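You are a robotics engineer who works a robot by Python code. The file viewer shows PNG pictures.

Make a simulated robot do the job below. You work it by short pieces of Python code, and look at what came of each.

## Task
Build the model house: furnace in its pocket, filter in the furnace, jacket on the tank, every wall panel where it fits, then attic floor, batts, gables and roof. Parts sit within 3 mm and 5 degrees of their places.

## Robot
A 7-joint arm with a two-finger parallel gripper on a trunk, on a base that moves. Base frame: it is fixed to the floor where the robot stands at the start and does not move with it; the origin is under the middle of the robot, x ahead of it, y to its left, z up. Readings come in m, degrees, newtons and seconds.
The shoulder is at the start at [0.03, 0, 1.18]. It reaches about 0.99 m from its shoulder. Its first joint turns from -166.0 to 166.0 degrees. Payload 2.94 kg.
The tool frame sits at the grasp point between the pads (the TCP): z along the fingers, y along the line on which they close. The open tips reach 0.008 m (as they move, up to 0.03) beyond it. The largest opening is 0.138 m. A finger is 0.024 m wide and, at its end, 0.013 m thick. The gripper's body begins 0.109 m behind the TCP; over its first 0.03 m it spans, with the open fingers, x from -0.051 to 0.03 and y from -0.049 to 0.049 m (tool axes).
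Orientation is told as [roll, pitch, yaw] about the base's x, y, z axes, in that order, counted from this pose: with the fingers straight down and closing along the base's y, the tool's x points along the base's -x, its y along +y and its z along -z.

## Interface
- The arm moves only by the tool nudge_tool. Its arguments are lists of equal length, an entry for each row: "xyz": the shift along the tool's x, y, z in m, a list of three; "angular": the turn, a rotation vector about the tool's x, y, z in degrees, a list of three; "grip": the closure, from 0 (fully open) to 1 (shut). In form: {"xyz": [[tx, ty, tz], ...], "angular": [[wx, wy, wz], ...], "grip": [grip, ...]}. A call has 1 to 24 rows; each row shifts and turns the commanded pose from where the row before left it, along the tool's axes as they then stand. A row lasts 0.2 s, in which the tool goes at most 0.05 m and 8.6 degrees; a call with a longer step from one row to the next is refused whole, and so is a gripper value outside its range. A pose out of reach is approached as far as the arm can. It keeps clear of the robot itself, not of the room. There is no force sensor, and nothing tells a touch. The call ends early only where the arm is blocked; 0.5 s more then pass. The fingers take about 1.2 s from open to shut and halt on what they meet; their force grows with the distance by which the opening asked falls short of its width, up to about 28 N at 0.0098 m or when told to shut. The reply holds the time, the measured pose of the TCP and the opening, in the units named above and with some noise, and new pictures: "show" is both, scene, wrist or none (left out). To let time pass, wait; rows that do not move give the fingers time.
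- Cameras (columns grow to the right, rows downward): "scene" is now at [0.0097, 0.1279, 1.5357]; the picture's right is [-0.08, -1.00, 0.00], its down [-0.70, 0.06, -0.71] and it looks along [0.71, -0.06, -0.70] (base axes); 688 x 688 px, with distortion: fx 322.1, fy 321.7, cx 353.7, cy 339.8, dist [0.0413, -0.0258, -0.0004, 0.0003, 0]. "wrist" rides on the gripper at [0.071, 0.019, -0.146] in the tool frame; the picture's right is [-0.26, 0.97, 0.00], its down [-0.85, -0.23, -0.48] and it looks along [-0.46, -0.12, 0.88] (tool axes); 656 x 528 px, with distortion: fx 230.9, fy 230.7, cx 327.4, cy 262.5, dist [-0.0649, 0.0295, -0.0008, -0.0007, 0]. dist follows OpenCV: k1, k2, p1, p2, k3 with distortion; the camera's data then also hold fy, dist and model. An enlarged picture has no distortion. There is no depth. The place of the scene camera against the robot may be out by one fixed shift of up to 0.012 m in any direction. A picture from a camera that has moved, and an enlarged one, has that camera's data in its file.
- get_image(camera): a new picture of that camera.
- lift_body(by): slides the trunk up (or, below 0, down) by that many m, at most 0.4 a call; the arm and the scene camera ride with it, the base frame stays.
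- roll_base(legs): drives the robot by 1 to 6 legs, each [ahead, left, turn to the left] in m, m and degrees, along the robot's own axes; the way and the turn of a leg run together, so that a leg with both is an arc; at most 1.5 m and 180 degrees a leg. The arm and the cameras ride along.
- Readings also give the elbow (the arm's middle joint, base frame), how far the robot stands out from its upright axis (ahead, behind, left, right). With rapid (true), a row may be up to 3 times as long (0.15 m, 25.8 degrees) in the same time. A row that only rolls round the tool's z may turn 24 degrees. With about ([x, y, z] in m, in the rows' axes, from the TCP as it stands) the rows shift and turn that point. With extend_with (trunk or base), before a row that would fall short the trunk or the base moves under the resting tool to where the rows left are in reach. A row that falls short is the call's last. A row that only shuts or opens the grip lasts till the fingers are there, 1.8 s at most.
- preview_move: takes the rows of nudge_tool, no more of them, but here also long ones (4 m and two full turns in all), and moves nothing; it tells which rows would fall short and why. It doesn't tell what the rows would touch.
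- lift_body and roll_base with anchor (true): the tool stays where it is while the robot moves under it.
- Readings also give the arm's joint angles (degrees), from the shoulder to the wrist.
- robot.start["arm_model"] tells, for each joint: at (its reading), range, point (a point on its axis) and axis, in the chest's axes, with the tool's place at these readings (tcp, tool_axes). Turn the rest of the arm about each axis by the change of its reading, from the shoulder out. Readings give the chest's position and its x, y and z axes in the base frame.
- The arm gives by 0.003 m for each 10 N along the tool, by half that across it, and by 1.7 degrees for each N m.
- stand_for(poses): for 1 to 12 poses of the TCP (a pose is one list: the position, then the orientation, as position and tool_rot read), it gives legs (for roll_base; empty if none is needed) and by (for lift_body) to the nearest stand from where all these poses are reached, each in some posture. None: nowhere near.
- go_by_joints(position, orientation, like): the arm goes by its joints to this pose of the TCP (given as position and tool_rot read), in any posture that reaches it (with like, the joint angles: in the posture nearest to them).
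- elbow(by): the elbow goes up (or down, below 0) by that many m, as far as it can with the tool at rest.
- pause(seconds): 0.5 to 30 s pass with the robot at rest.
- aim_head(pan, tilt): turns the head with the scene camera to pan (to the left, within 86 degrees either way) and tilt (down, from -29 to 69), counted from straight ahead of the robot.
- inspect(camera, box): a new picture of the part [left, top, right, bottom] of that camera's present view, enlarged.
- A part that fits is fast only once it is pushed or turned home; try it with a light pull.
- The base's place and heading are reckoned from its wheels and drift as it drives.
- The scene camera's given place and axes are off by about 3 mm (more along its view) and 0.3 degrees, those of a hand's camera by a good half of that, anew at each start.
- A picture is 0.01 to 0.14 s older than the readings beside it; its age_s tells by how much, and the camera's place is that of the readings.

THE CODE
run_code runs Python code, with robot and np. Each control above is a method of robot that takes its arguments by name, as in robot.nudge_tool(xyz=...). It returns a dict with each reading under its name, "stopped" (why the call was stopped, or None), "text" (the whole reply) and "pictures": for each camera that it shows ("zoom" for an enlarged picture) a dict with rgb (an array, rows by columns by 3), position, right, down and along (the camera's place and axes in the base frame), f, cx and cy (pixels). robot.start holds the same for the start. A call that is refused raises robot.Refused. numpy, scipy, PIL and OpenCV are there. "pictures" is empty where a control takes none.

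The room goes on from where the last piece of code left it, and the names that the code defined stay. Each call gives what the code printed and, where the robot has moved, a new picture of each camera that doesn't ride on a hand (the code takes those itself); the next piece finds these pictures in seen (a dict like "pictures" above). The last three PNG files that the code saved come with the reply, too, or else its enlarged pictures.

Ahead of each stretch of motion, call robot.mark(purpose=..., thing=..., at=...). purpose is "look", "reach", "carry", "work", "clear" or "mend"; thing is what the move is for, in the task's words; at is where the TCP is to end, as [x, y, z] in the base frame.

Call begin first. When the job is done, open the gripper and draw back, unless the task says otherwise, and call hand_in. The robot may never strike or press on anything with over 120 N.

Request:
begin()

```text
The code runs in /workdir/runs/start0.
time_s: 0.0
position: [0.406, 0.1479, 1.1512]
tool_rot: [0.0, 0.1, 0.0]
width: 0.1378
joint angles: [-18.2, 5.9, 3.4, 108.2, -0.4, 65.9, 21.7]
elbow: [0.0984, 0.0241, 1.5343]
trunk travel left (down, up): [-0.4, 0.054]
robot x, y, heading: [-0.0, -0.0024, -0.0]
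stands out: [0.458, 0.283, 0.283, 0.283]
chest position: [-0.0005, 0.0003, 1.1797]
chest axes: [[1.0, 0.0, 0.0], [0.0, 1.0, 0.0], [0.0, 0.0, 1.0]]
head pan, tilt: [-4.5, 44.8]
at 0 s; pictures: scene
```

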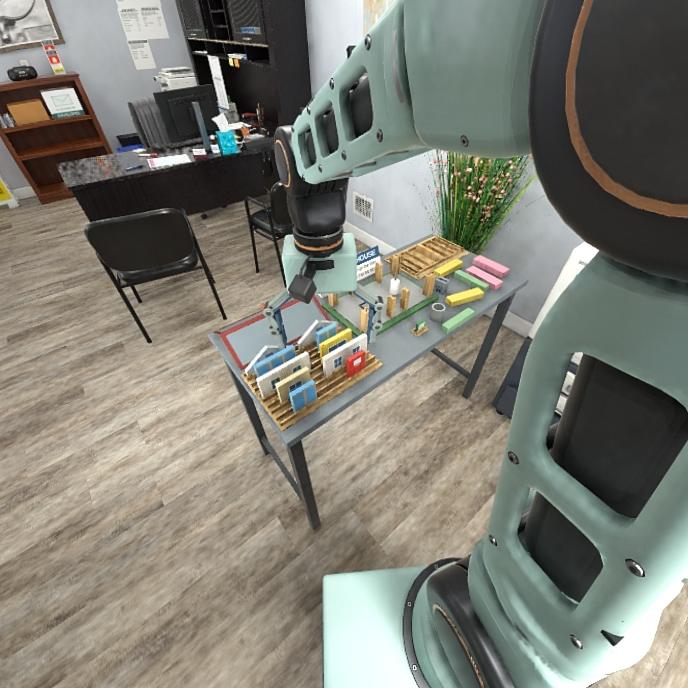

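```python
import json, time
print({k:(v if k not in('pictures',) else list(v.keys())) for k,v in robot.start.items()})
p=robot.start['pictures']['scene']
print({k:v for k,v in p.items() if k!='rgb'})
r=robot.inspect(camera='scene', box=[200,200,540,480])
print(r['text'])
print({k:v for k,v in r['pictures']['zoom'].items() if k!='rgb'}, r['pictures']['zoom']['rgb'].shape)
r=robot.get_image(camera='wrist')
from PIL import Image
Image.fromarray(r['pictures']['wrist']['rgb']).save('w.png')
print({k:v for k,v in r['pictures']['wrist'].items() if k!='rgb'})
```

```text
{'stopped': None, 'text': 'time_s: 0.0\nposition: [0.406, 0.1479, 1.1512]\ntool_rot: [0.0, 0.1, 0.0]\nwidth: 0.1378\njoint angles: [-18.2, 5.9, 3.4, 108.2, -0.4, 65.9, 21.7]\nelbow: [0.0984, 0.0241, 1.5343]\ntrunk travel left (down, up): [-0.4, 0.054]\nrobot x, y, heading: [-0.0, -0.0024, -0.0]\nstands out: [0.458, 0.283, 0.283, 0.283]\nchest position: [-0.0005, 0.0003, 1.1797]\nchest axes: [[1.0, 0.0, 0.0], [0.0, 1.0, 0.0], [0.0, 0.0, 1.0]]\nhead pan, tilt: [-4.5, 44.8]', 'time_s': 0.0, 'position': [0.406, 0.1479, 1.1512], 'tool_rot': [0.0, 0.1, 0.0], 'width': 0.1378, 'joint angles': [-18.2, 5.9, 3.4, 108.2, -0.4, 65.9, 21.7], 'elbow': [0.0984, 0.0241, 1.5343], 'trunk travel left (down, up)': [-0.4, 0.054], 'robot x, y, heading': [-0.0, -0.0024, -0.0], 'stands out': [0.458, 0.283, 0.283, 0.283], 'chest position': [-0.0005, 0.0003, 1.1797], 'chest axes': [[1.0, 0.0, 0.0], [0.0, 1.0, 0.0], [0.0, 0.0, 1.0]], 'head pan, tilt': [-4.5, 44.8], 'pictures': ['scene', 'wrist'], 'arm_model': {'at': [-18.18, 5.88, 3.39, 108.19, -0.38, 65.93, 21.72], 'range': [[-164.0, 164.0], [-84.0, 118.0], [-147.0, 147.0], [2.0, 147.0], [-164.0, 164.0], [-115.0, 115.0], [-172.0, 172.0]], 'point': [[0.03, 0.0, -0.14], [0.03, 0.0, 0.0], [0.0405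, 0.0035, 0.1074], [0.0967, 0.024, 0.3546], [0.2047, 0.0668, 0.3402], [0.4066, 0.1472, 0.2431], [0.4067, 0.1472, 0.1731]], 'axis': [[0.0, 0.0, -1.0], [-0.3121, 0.9501, 0.0], [0.0974, 0.032, 0.9947], [-0.3674, 0.93, 0.0061], [0.8483, 0.3378, -0.4077], [-0.37, 0.9291, -0.0001], [0.0001, 0.0, -1.0]], 'slides': [False, False, False, False, False, False, False], 'tcp': [0.4067, 0.1472, -0.0289], 'tool_axes': [[-1.0, 0.0001, -0.0001], [0.0001, 1.0, 0.0], [0.0001, 0.0, -1.0]]}}
{'position': array([0.0097, 0.1279, 1.5357]), 'right': array([-0.079 , -0.9969,  0.    ]), 'down': array([-0.7026,  0.0557, -0.7095]), 'along': array([ 0.7072, -0.056 , -0.7048]), 'f': 322.1, 'cx': 353.7, 'cy': 339.8, 'fy': 321.7, 'dist': array([ 0.0413, -0.0258, -0.0004,  0.0003,  0.    ]), 'model': 'radial', 'age_s': 0.033}
2.04 times; it has an f, cx and cy of its own
{'position': array([0.0097, 0.1279, 1.5357]), 'right': array([-0.079 , -0.9969,  0.    ]), 'down': array([-0.7026,  0.0557, -0.7095]), 'along': array([ 0.7072, -0.056 , -0.7048]), 'f': 658.2, 'cx': 311.5, 'cy': 343.3, 'age_s': 0.033} (688, 688, 3)
{'position': array([0.336 , 0.1664, 1.2959]), 'right': array([ 2.617e-01,  9.652e-01, -2.000e-04]), 'down': array([ 0.848 , -0.2299,  0.4775]), 'along': array([ 0.4608, -0.1251, -0.8786]), 'f': 230.9, 'cx': 327.4, 'cy': 262.5, 'fy': 230.7, 'dist': array([-0.0649,  0.0295, -0.0008, -0.0007,  0.    ]), 'model': 'radial', 'age_s': 0.029}
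at 0 s; pictures: w.png
```

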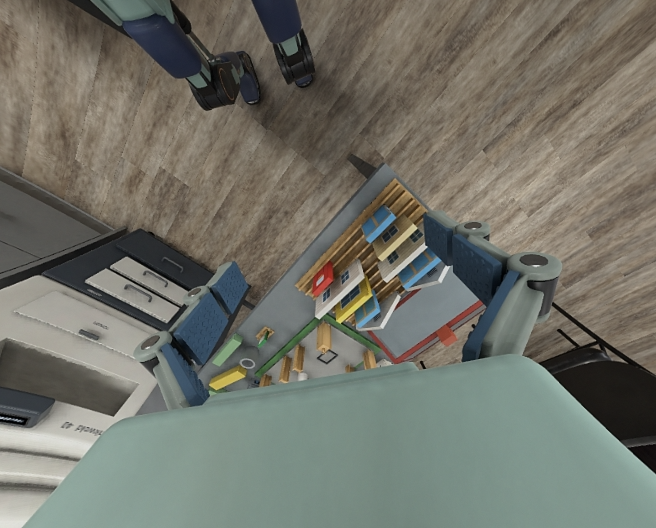

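```python
def zoom(box,name,cam='scene'):
    r=robot.inspect(camera=cam, box=[int(b) for b in box])
    p=r['pictures']['zoom']
    Image.fromarray(p['rgb']).save(name+'.png')
    return p
Z={}
Z['a0']=zoom([205,285,385,465],'z1')
Z['a1']=zoom([320,220,460,360],'z2')
Z['a2']=zoom([400,220,540,360],'z3')
```

```text
at 0 s; pictures: z1.png, z2.png, z3.png
```

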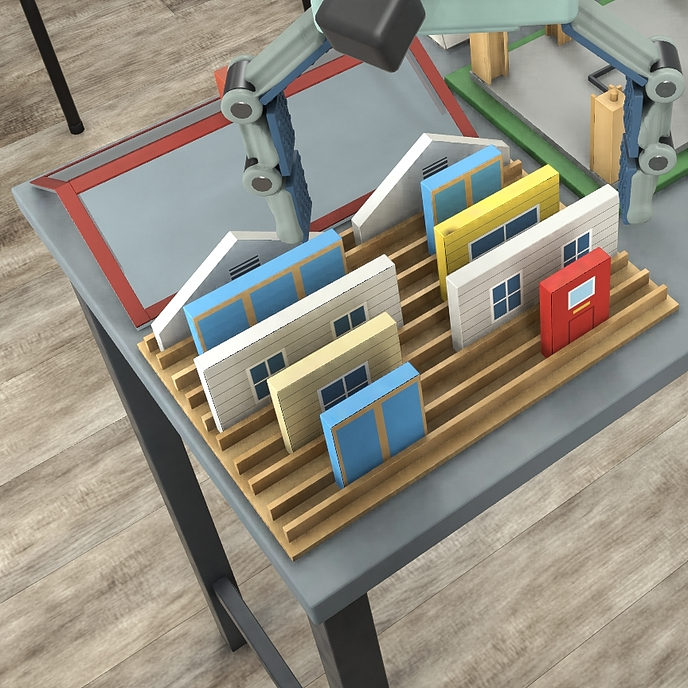

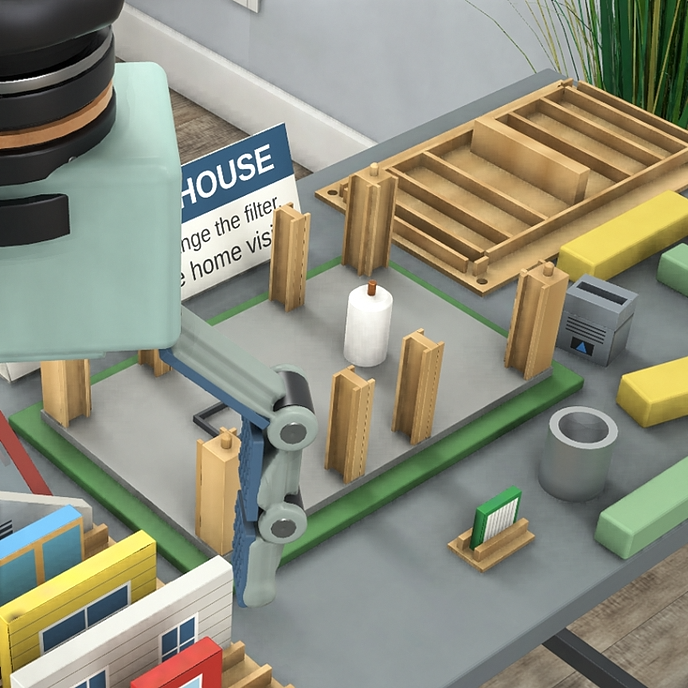

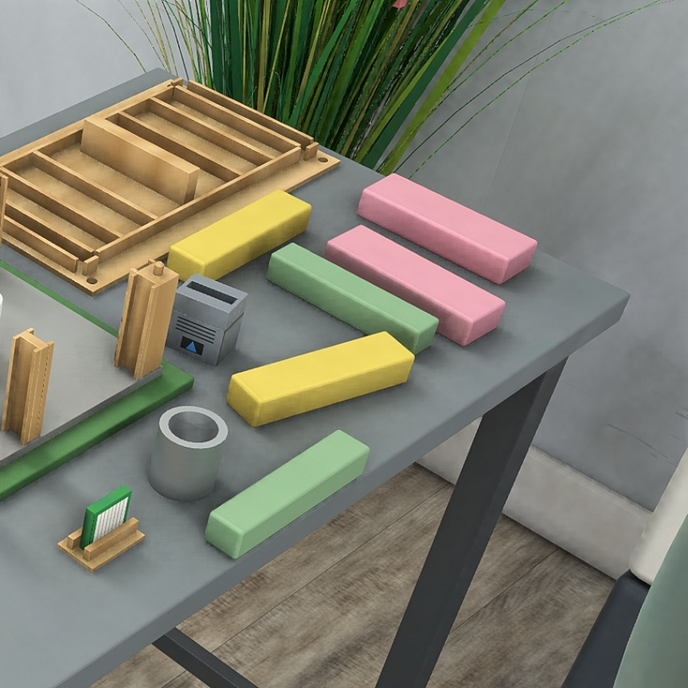

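```python
import cv2
from scipy.spatial.transform import Rotation as Rot
np.set_printoptions(precision=4,suppress=True,linewidth=150)
def camK(p):
    return np.array([[p['f'],0,p['cx']],[0,p.get('fy',p['f']),p['cy']],[0,0,1.]]), np.array(p.get('dist',np.zeros(5)),float)
def camR(p):
    R=np.stack([p['right'],p['down'],p['along']],1).astype(float)
    u,s,vt=np.linalg.svd(R); return u@vt
def ray(p,uv):
    K,d=camK(p)
    n=cv2.undistortPointsIter(np.array(uv,float).reshape(-1,1,2),K,d,None,None,(cv2.TERM_CRITERIA_COUNT|cv2.TERM_CRITERIA_EPS,50,1e-9)).reshape(-1,2)
    v=np.c_[n,np.ones(len(n))]@camR(p).T
    v/=np.linalg.norm(v,axis=1)[:,None]
    return v[0] if np.ndim(uv)==1 else v
def onz(p,uv,z):
    v=ray(p,uv); o=np.array(p['position'])
    if v.ndim==1: return o+v*(z-o[2])/v[2]
    return o+v*((z-o[2])/v[:,2])[:,None]
def proj(p,X):
    X=np.array(X,float); K,d=camK(p)
    Xc=(X.reshape(-1,3)-p['position'])@camR(p)
    uv=cv2.projectPoints(Xc.reshape(-1,1,3),np.zeros(3),np.zeros(3),K,d)[0].reshape(-1,2)
    return uv[0] if X.ndim==1 else uv
def tri(obs):
    A=np.zeros((3,3));b=np.zeros(3)
    for p,uv in obs:
        v=ray(p,uv);M=np.eye(3)-np.outer(v,v);A+=M;b+=M@p['position']
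    X=np.linalg.solve(A,b)
    return X,[round(float(np.linalg.norm(np.cross(ray(p,uv),X-p['position']))),4) for p,uv in obs]
S0=robot.start['pictures']['scene'];W0=r['pictures']['wrist']
Z['w0']=zoom([290,140,490,340],'z1','wrist')
Z['w1']=zoom([190,260,410,400],'z2','wrist')
print(onz(S0,[316,528],0),onz(S0,[467,399],0),onz(S0,[265,453],0))
print(tri([(Z['a0'],[314,608]),(W0,[386,164])]))
```

```text
[0.436  0.2542 0.    ] [ 1.0236 -0.5978 -0.    ] [0.7885 0.5086 0.    ]
(array([0.4118, 0.267 , 0.7819]), [0.005, 0.005])
at 0 s; pictures: z1.png, z2.png
```

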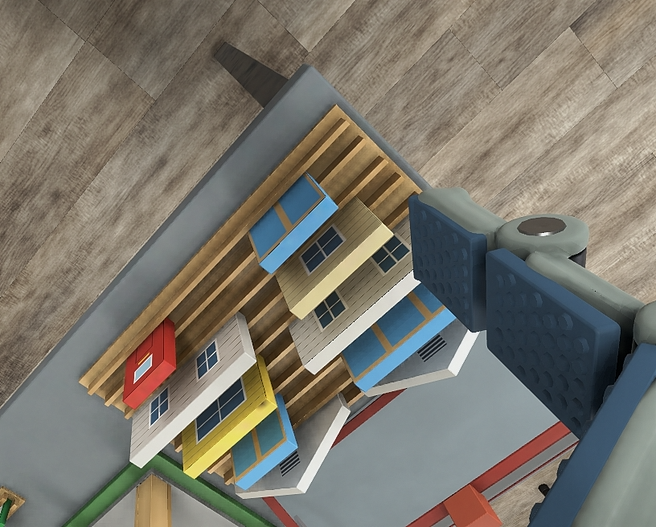

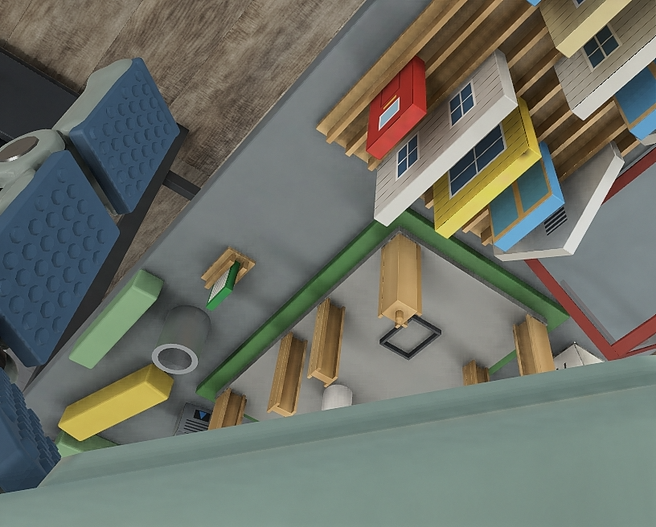

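```python
print(tri([(Z['a0'],[296,556]),(Z['w0'],[339,104])]))
print(tri([(Z['a0'],[680,303]),(Z['w0'],[79,382])]))
print(tri([(Z['a0'],[314,608]),(Z['w0'],[306,66])]))
print(tri([(Z['a1'],[226,434]),(Z['w1'],[402,323])]))
print(tri([(Z['a1'],[584,427]),(Z['w1'],[175,359])]))
print(tri([(Z['a1'],[584,378]),(Z['w1'],[195,392])]))
for zt in (0.75,0.78):
    print(zt)
    for p,uv in [(Z['a0'],[314,608]),(Z['a2'],[629,293]),(Z['a2'],[158,69]),(Z['a0'],[13,187])]:
        print(onz(p,uv,zt))
```

```text
(array([0.4402, 0.2785, 0.8007]), [0.0056, 0.0056])
(array([ 0.6581, -0.0142,  0.7733]), [0.0022, 0.0022])
(array([0.4082, 0.2632, 0.7876]), [0.0022, 0.0022])
(array([0.8434, 0.0206, 0.8505]), [0.001, 0.001])
(array([ 0.8705, -0.2402,  0.818 ]), [0.0011, 0.0011])
(array([ 0.9766, -0.2762,  0.7786]), [0.0007, 0.0007])
0.75
[0.4279 0.2676 0.75  ]
[ 1.0998 -0.6966  0.75  ]
[ 1.5334 -0.3933  0.75  ]
[0.8679 0.5708 0.75  ]
0.78
[0.4119 0.2623 0.78  ]
[ 1.0582 -0.6651  0.78  ]
[ 1.4753 -0.3734  0.78  ]
[0.8351 0.5539 0.78  ]
at 0 s; pictures: none, as the robot has not moved
```

```python
th=np.radians(35.0); O=np.array([0.745,-0.206,0])
RT=Rot.from_euler('z',th).as_matrix()
toT=lambda X:(np.array(X)-O)@RT
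for n,p,uv,z in [('foot1',W0,[250,95],0),('foot2',W0,[297,80],0),('pr',W0,[140,229],0.05),('pr',W0,[45,272],0.05),('pr',W0,[212,270],0.05),('pr',W0,[120,235],0.0),('prS',S0,[497,412],0),('prS',S0,[508,420],0),('leg',S0,[467,399],0),('leg',S0,[316,528],0),('cab',W0,[0,168],0.7)]:
    X=onz(p,uv,z);print(n,X,toT(X))
print('robot',toT([0,0,0]))
for n,p,uv,z in [('pegFL',Z['a1'],[226,434],.86),('pegFR',Z['a1'],[549,266],.86),('pegBR',Z['a1'],[374,167],.86),('tank',Z['a1'],[371,285],.85),('furn',Z['a1'],[602,293],.82),('jacket',Z['a1'],[584,427],.82),('filter',Z['a1'],[498,497],.81),('attic',Z['a2'],[140,143],.81),('pink',Z['a2'],[450,215],.79),('green',Z['a2'],[290,480],.79),('red',Z['a0'],[575,265],.84),('blue',Z['a0'],[370,388],.84),('gable',Z['a0'],[240,232],.84),('roof',Z['a0'],[225,80],.85)]:
    X=onz(p,uv,z);print(n,X,toT(X))
Z['r']=zoom([440,230,688,478],'z1')
Z['w2']=zoom([0,0,330,330],'z2','wrist')
Z['w3']=zoom([0,150,280,430],'z3','wrist')
```

```text
foot1 [ 0.0603 -0.1337  0.    ] [-0.5194  0.452   0.    ]
foot2 [0.0651 0.0965 0.    ] [-0.3835  0.6378  0.    ]
pr [ 0.4875 -1.0116  0.05  ] [-0.673  -0.5122  0.05  ]
pr [ 0.5816 -1.7912  0.05  ] [-1.0431 -1.2049  0.05  ]
pr [ 0.8506 -0.7317  0.05  ] [-0.215  -0.4912  0.05  ]
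pr [ 0.4938 -1.2064  0.    ] [-0.7796 -0.6754  0.    ]
prS [ 0.9282 -0.7323  0.    ] [-0.1518 -0.5362  0.    ]
prS [ 0.8756 -0.771   0.    ] [-0.2171 -0.5377  0.    ]
leg [ 1.0236 -0.5978 -0.    ] [ 0.0035 -0.4807 -0.    ]
leg [0.436  0.2542 0.    ] [0.0108 0.5543 0.    ]
cab [ 0.1942 -0.6097  0.7   ] [-0.6827 -0.0148  0.7   ]
robot [-0.4921  0.5961  0.    ]
pegFL [0.8302 0.0225 0.86  ] [0.2009 0.1383 0.86  ]
pegFR [ 1.0101 -0.2428  0.86  ] [ 0.1961 -0.1823  0.86  ]
pegBR [ 1.1644 -0.1355  0.86  ] [ 0.384  -0.1828  0.86  ]
tank [ 1.0104 -0.1074  0.85  ] [ 0.2739 -0.0714  0.85  ]
furn [ 1.0289 -0.2969  0.82  ] [ 0.1804 -0.2373  0.82  ]
jacket [ 0.8665 -0.2386  0.82  ] [ 0.0808 -0.0964  0.82  ]
filter [ 0.8084 -0.1646  0.81  ] [ 0.0757 -0.0024  0.81  ]
attic [ 1.2797 -0.3022  0.81  ] [ 0.3828 -0.3855  0.81  ]
pink [ 1.1713 -0.5535  0.79  ] [ 0.1499 -0.5292  0.79  ]
green [ 0.8381 -0.3063  0.79  ] [ 0.0188 -0.1355  0.79  ]
red [0.6475 0.0712 0.84  ] [0.0791 0.283  0.84  ]
blue [0.5427 0.2235 0.84  ] [0.0806 0.4679 0.84  ]
gable [0.7033 0.3303 0.84  ] [0.2735 0.4632 0.84  ]
roof [0.8831 0.3608 0.85  ] [0.4382 0.385  0.85  ]
at 0 s; pictures: z1.png, z2.png, z3.png
```

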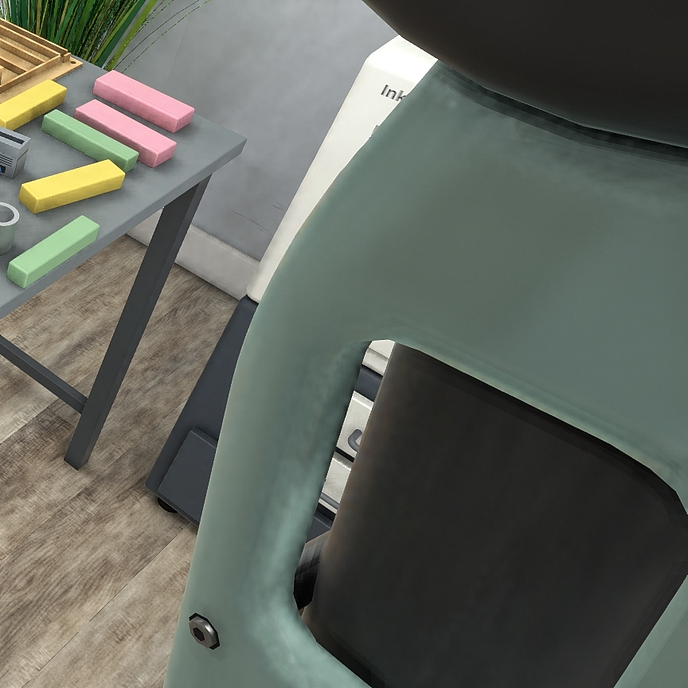

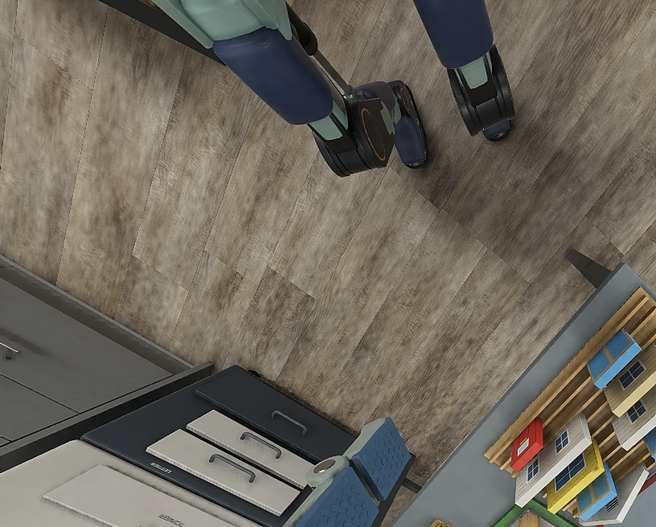

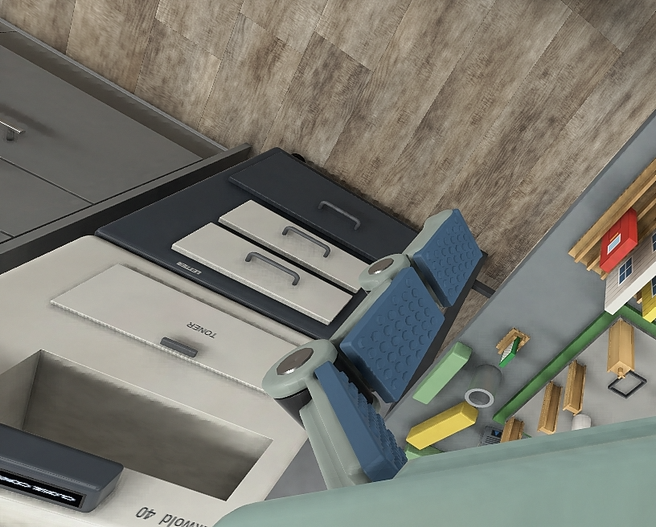

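```python
def fromT(X): return RT@np.array(X,float)+O
def leg_to(cur,tgt):
    # cur,tgt: x,y,heading(deg); constant twist
    d=np.array(tgt[:2])-np.array(cur[:2]); h=np.radians(cur[2]); a=np.radians(tgt[2]-cur[2])
    c,s=np.cos(h),np.sin(h); d=np.array([c*d[0]+s*d[1],-s*d[0]+c*d[1]])
    if abs(a)>1e-6:
        V=np.array([[np.sin(a),-(1-np.cos(a))],[1-np.cos(a),np.sin(a)]])/a
        d=np.linalg.solve(V,d)
    return [float(d[0]),float(d[1]),float(np.degrees(a))]
st=fromT([-0.315,0.08,0]);print(st)
L=leg_to([0,-0.0024,0],[st[0],st[1],35]);print(L)
robot.mark(purpose='reach',thing='furnace',at=[1.03,-0.297,0.81])
r=robot.roll_base(legs=[L]);print(r['text'])
S1=r['pictures']['scene']
r=robot.get_image(camera='wrist');W1=r['pictures']['wrist'];Image.fromarray(W1['rgb']).save('w.png');print(r['text'])
```

```text
[ 0.4411 -0.3211  0.    ]
[0.3299239673223575, -0.44349094773568326, 35.0]
time_s: 4.5
position: [0.678, 0.0387, 1.1514]
tool_rot: [0.0, 0.0, 35.4]
width: 0.1378
joint angles: [-18.2, 5.9, 3.4, 108.2, -0.4, 65.9, 21.7]
elbow: [0.4974, -0.2404, 1.5348]
trunk travel left (down, up): [-0.4, 0.054]
robot x, y, heading: [0.4325, -0.3172, 35.3]
stands out: [0.457, 0.283, 0.283, 0.283]
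chest position: [0.4313, -0.3177, 1.1796]
chest axes: [[0.815, 0.5795, 0.0002], [-0.5795, 0.815, -0.0003], [-0.0003, 0.0001, 1.0]]
head pan, tilt: [-4.5, 44.8]
taken
at 5 s; pictures: scene, w.png
```

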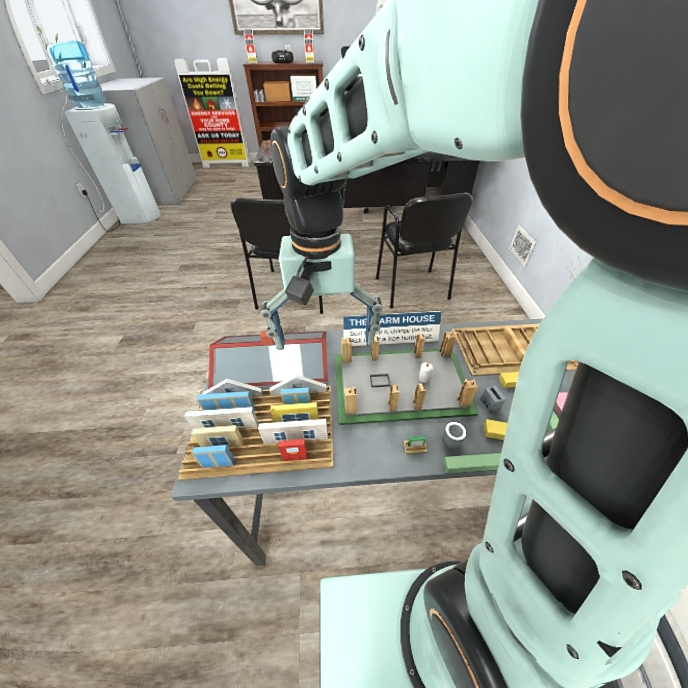

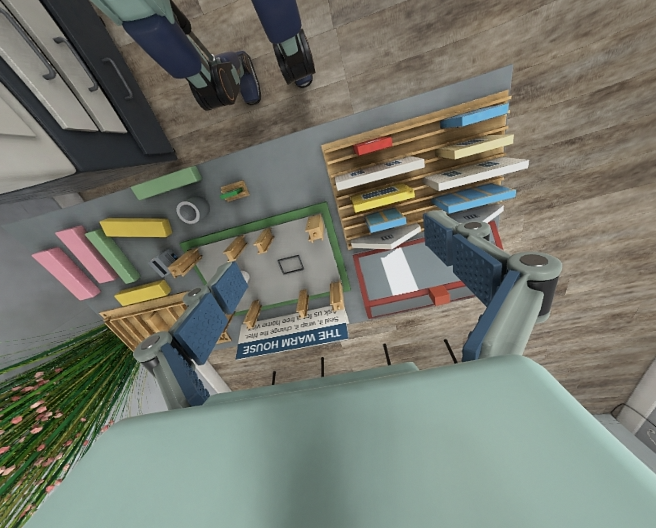

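```python
R1=robot.pause if False else None
st1=r
Z['s1_house']=zoom([330,305,490,465],'z1')
Z['s1_rack']=zoom([175,325,340,490],'z2')
Z['s1_small']=zoom([398,360,513,475],'z3')
```

```text
at 5 s; pictures: z1.png, z2.png, z3.png
```

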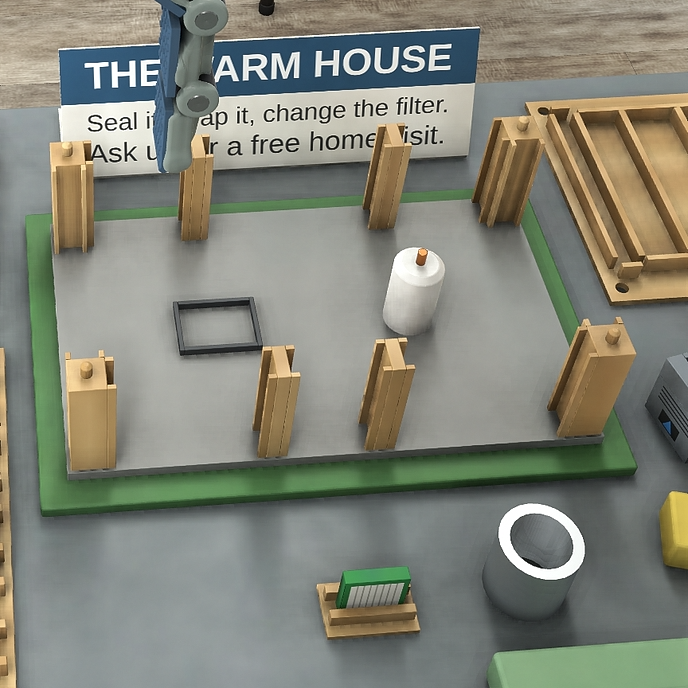

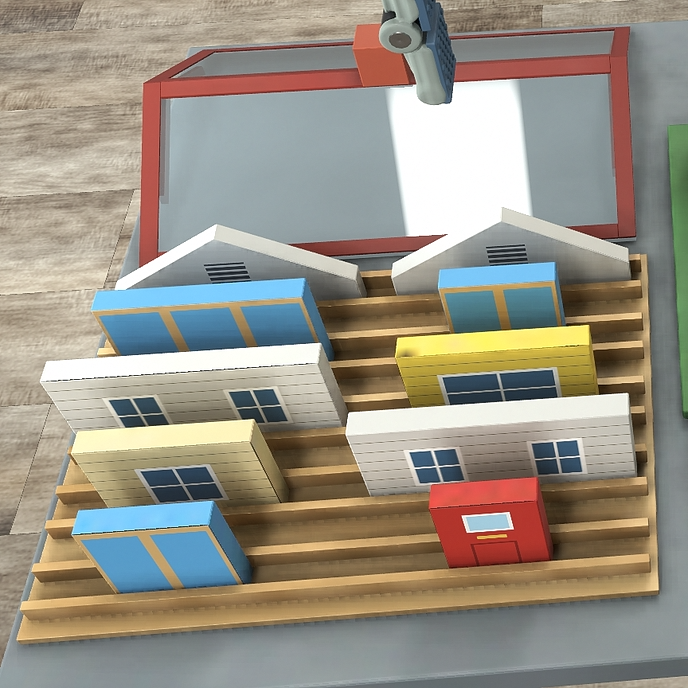

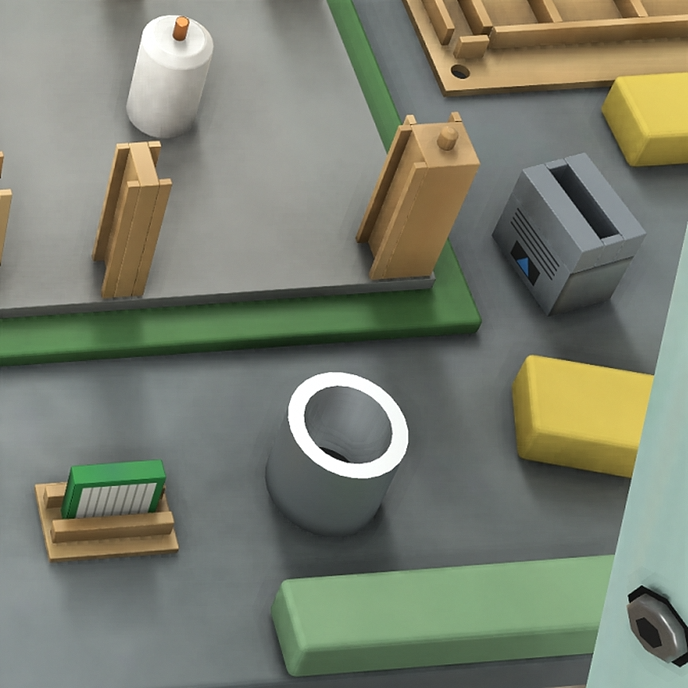

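```python
Z['w1_house']=zoom([165,190,365,350],'z1','wrist')
Z['w1_rack']=zoom([315,85,535,260],'z2','wrist')
Z['w1_small']=zoom([125,160,275,290],'z3','wrist')
```

```text
at 5 s; pictures: z1.png, z2.png, z3.png
```

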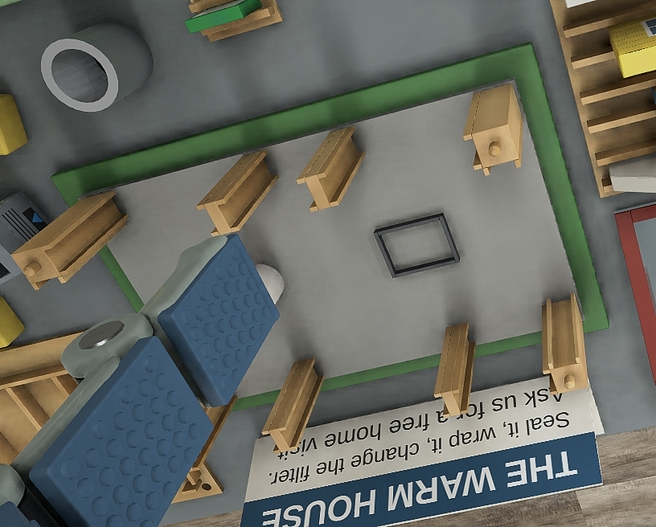

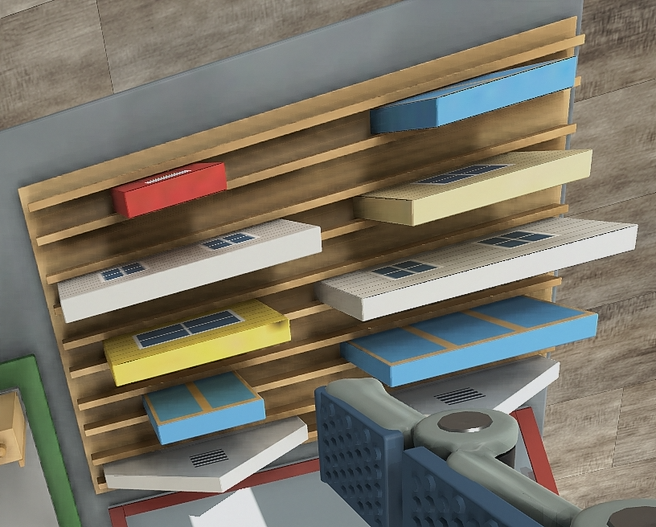

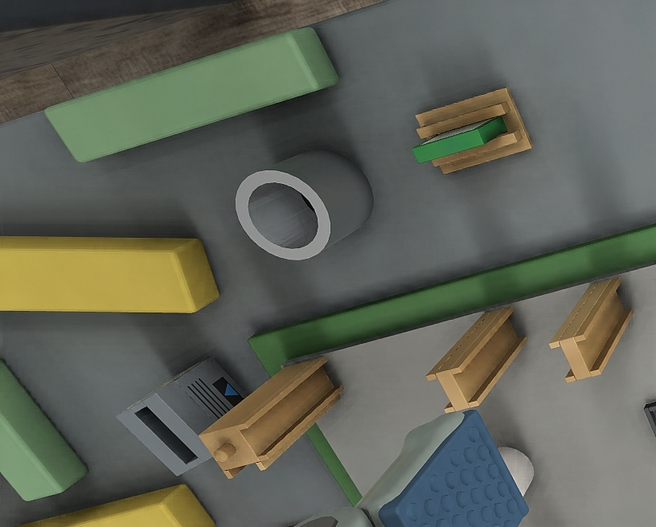

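```python
import pickle,os
for i in range(4):
    r=robot.get_image(camera='wrist');p=r['pictures']['wrist'];print(p['position'],p['right'],p['along'],p['age_s'])
print(r.keys())
for i in range(3):
    r=robot.get_image(camera='scene');p=r['pictures']['scene'];print(p['position'],p['right'],p['along'])
r=robot.preview_move(xyz=[[0,0,0]],angular=[[0,0,0]],grip=[0]);print(r)
def mosaic(cam,box,k=6.0):
    W,H=(688,688) if cam=='scene' else (656,528)
    r=robot.get_image(camera=cam);base=r['pictures'][cam]
    tw,thh=int(W/k)+1,int(H/k)+1
    l,t,rr,b=box
    nx=max(1,int(np.ceil((rr-l-tw)/(tw*0.85)))+1);ny=max(1,int(np.ceil((b-t-thh)/(thh*0.85)))+1)
    xs=np.linspace(l,max(l,rr-tw),nx);ys=np.linspace(t,max(t,b-thh),ny)
    F=base['f']*k;tiles=[]
    for y in ys:
        for x in xs:
            x=int(min(x,W-tw));y=int(min(y,H-thh))
            tiles.append(robot.inspect(camera=cam,box=[x,y,x+tw,y+thh])['pictures']['zoom'])
    ext=np.array([[(0-q['cx'])/q['f'],(0-q['cy'])/q['f'],(W-1-q['cx'])/q['f'],(H-1-q['cy'])/q['f']] for q in tiles])*F
    x0,y0=np.floor(ext[:,:2].min(0));x1,y1=np.ceil(ext[:,2:].max(0))
    Wm,Hm=int(x1-x0+1),int(y1-y0+1)
    acc=np.zeros((Hm,Wm,3),np.float32);ws=np.zeros((Hm,Wm),np.float32)
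    w0=np.minimum.outer(np.minimum(np.arange(H),np.arange(H)[::-1]),np.minimum(np.arange(W),np.arange(W)[::-1])).clip(0,40).astype(np.float32)
    for q in tiles:
        s=F/q['f'];M=np.array([[s,0,-q['cx']*s-x0],[0,s,-q['cy']*s-y0]])
        w=cv2.warpAffine(w0,M,(Wm,Hm));acc+=cv2.warpAffine(q['rgb'],M,(Wm,Hm),flags=cv2.INTER_CUBIC)*w[...,None];ws+=w
    img=(acc/np.maximum(ws,1e-6)[...,None]).clip(0,255).astype(np.uint8)
    m={k_:np.mean([q[k_] for q in tiles+[base]],0) for k_ in('position','right','down','along')}
    m.update(rgb=img,f=F,cx=-x0,cy=-y0,cam=cam,base=base,n=len(tiles),sd=np.std([q['position'] for q in tiles],0))
    return m
V={}
t0=time.time()
V['s1']=mosaic('scene',[170,305,560,500]);print(V['s1']['rgb'].shape,V['s1']['n'],V['s1']['sd'],time.time()-t0)
V['w1']=mosaic('wrist',[25,65,540,365]);print(V['w1']['rgb'].shape,V['w1']['n'],V['w1']['sd'],time.time()-t0)
Image.fromarray(V['s1']['rgb']).save('z1.png');Image.fromarray(V['w1']['rgb']).save('z2.png')
```

```text
[0.6096 0.0144 1.2967] [-0.3451  0.9385 -0.0004] [ 0.4477  0.1643 -0.8789] 0.021
[0.6096 0.0144 1.2967] [-0.3451  0.9385 -0.0004] [ 0.4477  0.1643 -0.8789] 0.021
[0.6096 0.0144 1.2967] [-0.3451  0.9385 -0.0004] [ 0.4477  0.1643 -0.8789] 0.021
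[0.6096 0.0144 1.2967] [-0.3451  0.9385 -0.0004] [ 0.4477  0.1643 -0.8789] 0.021
dict_keys(['stopped', 'text', 'taken', 'pictures'])
[ 0.366  -0.2068  1.5356] [ 0.5134 -0.8582  0.0003] [ 0.6091  0.3641 -0.7046]
[ 0.366  -0.2068  1.5356] [ 0.5134 -0.8582  0.0003] [ 0.6091  0.3641 -0.7046]
[ 0.366  -0.2068  1.5356] [ 0.5134 -0.8582  0.0003] [ 0.6091  0.3641 -0.7046]
{'stopped': None, 'text': 'every row is in reach', 'every row is in reach': '', 'pictures': {}}
(1166, 2323, 3) 8 [0. 0. 0.] 16.279269695281982
(1875, 3194, 3) 24 [0. 0. 0.] 55.810354471206665
at 5 s; pictures: scene
```

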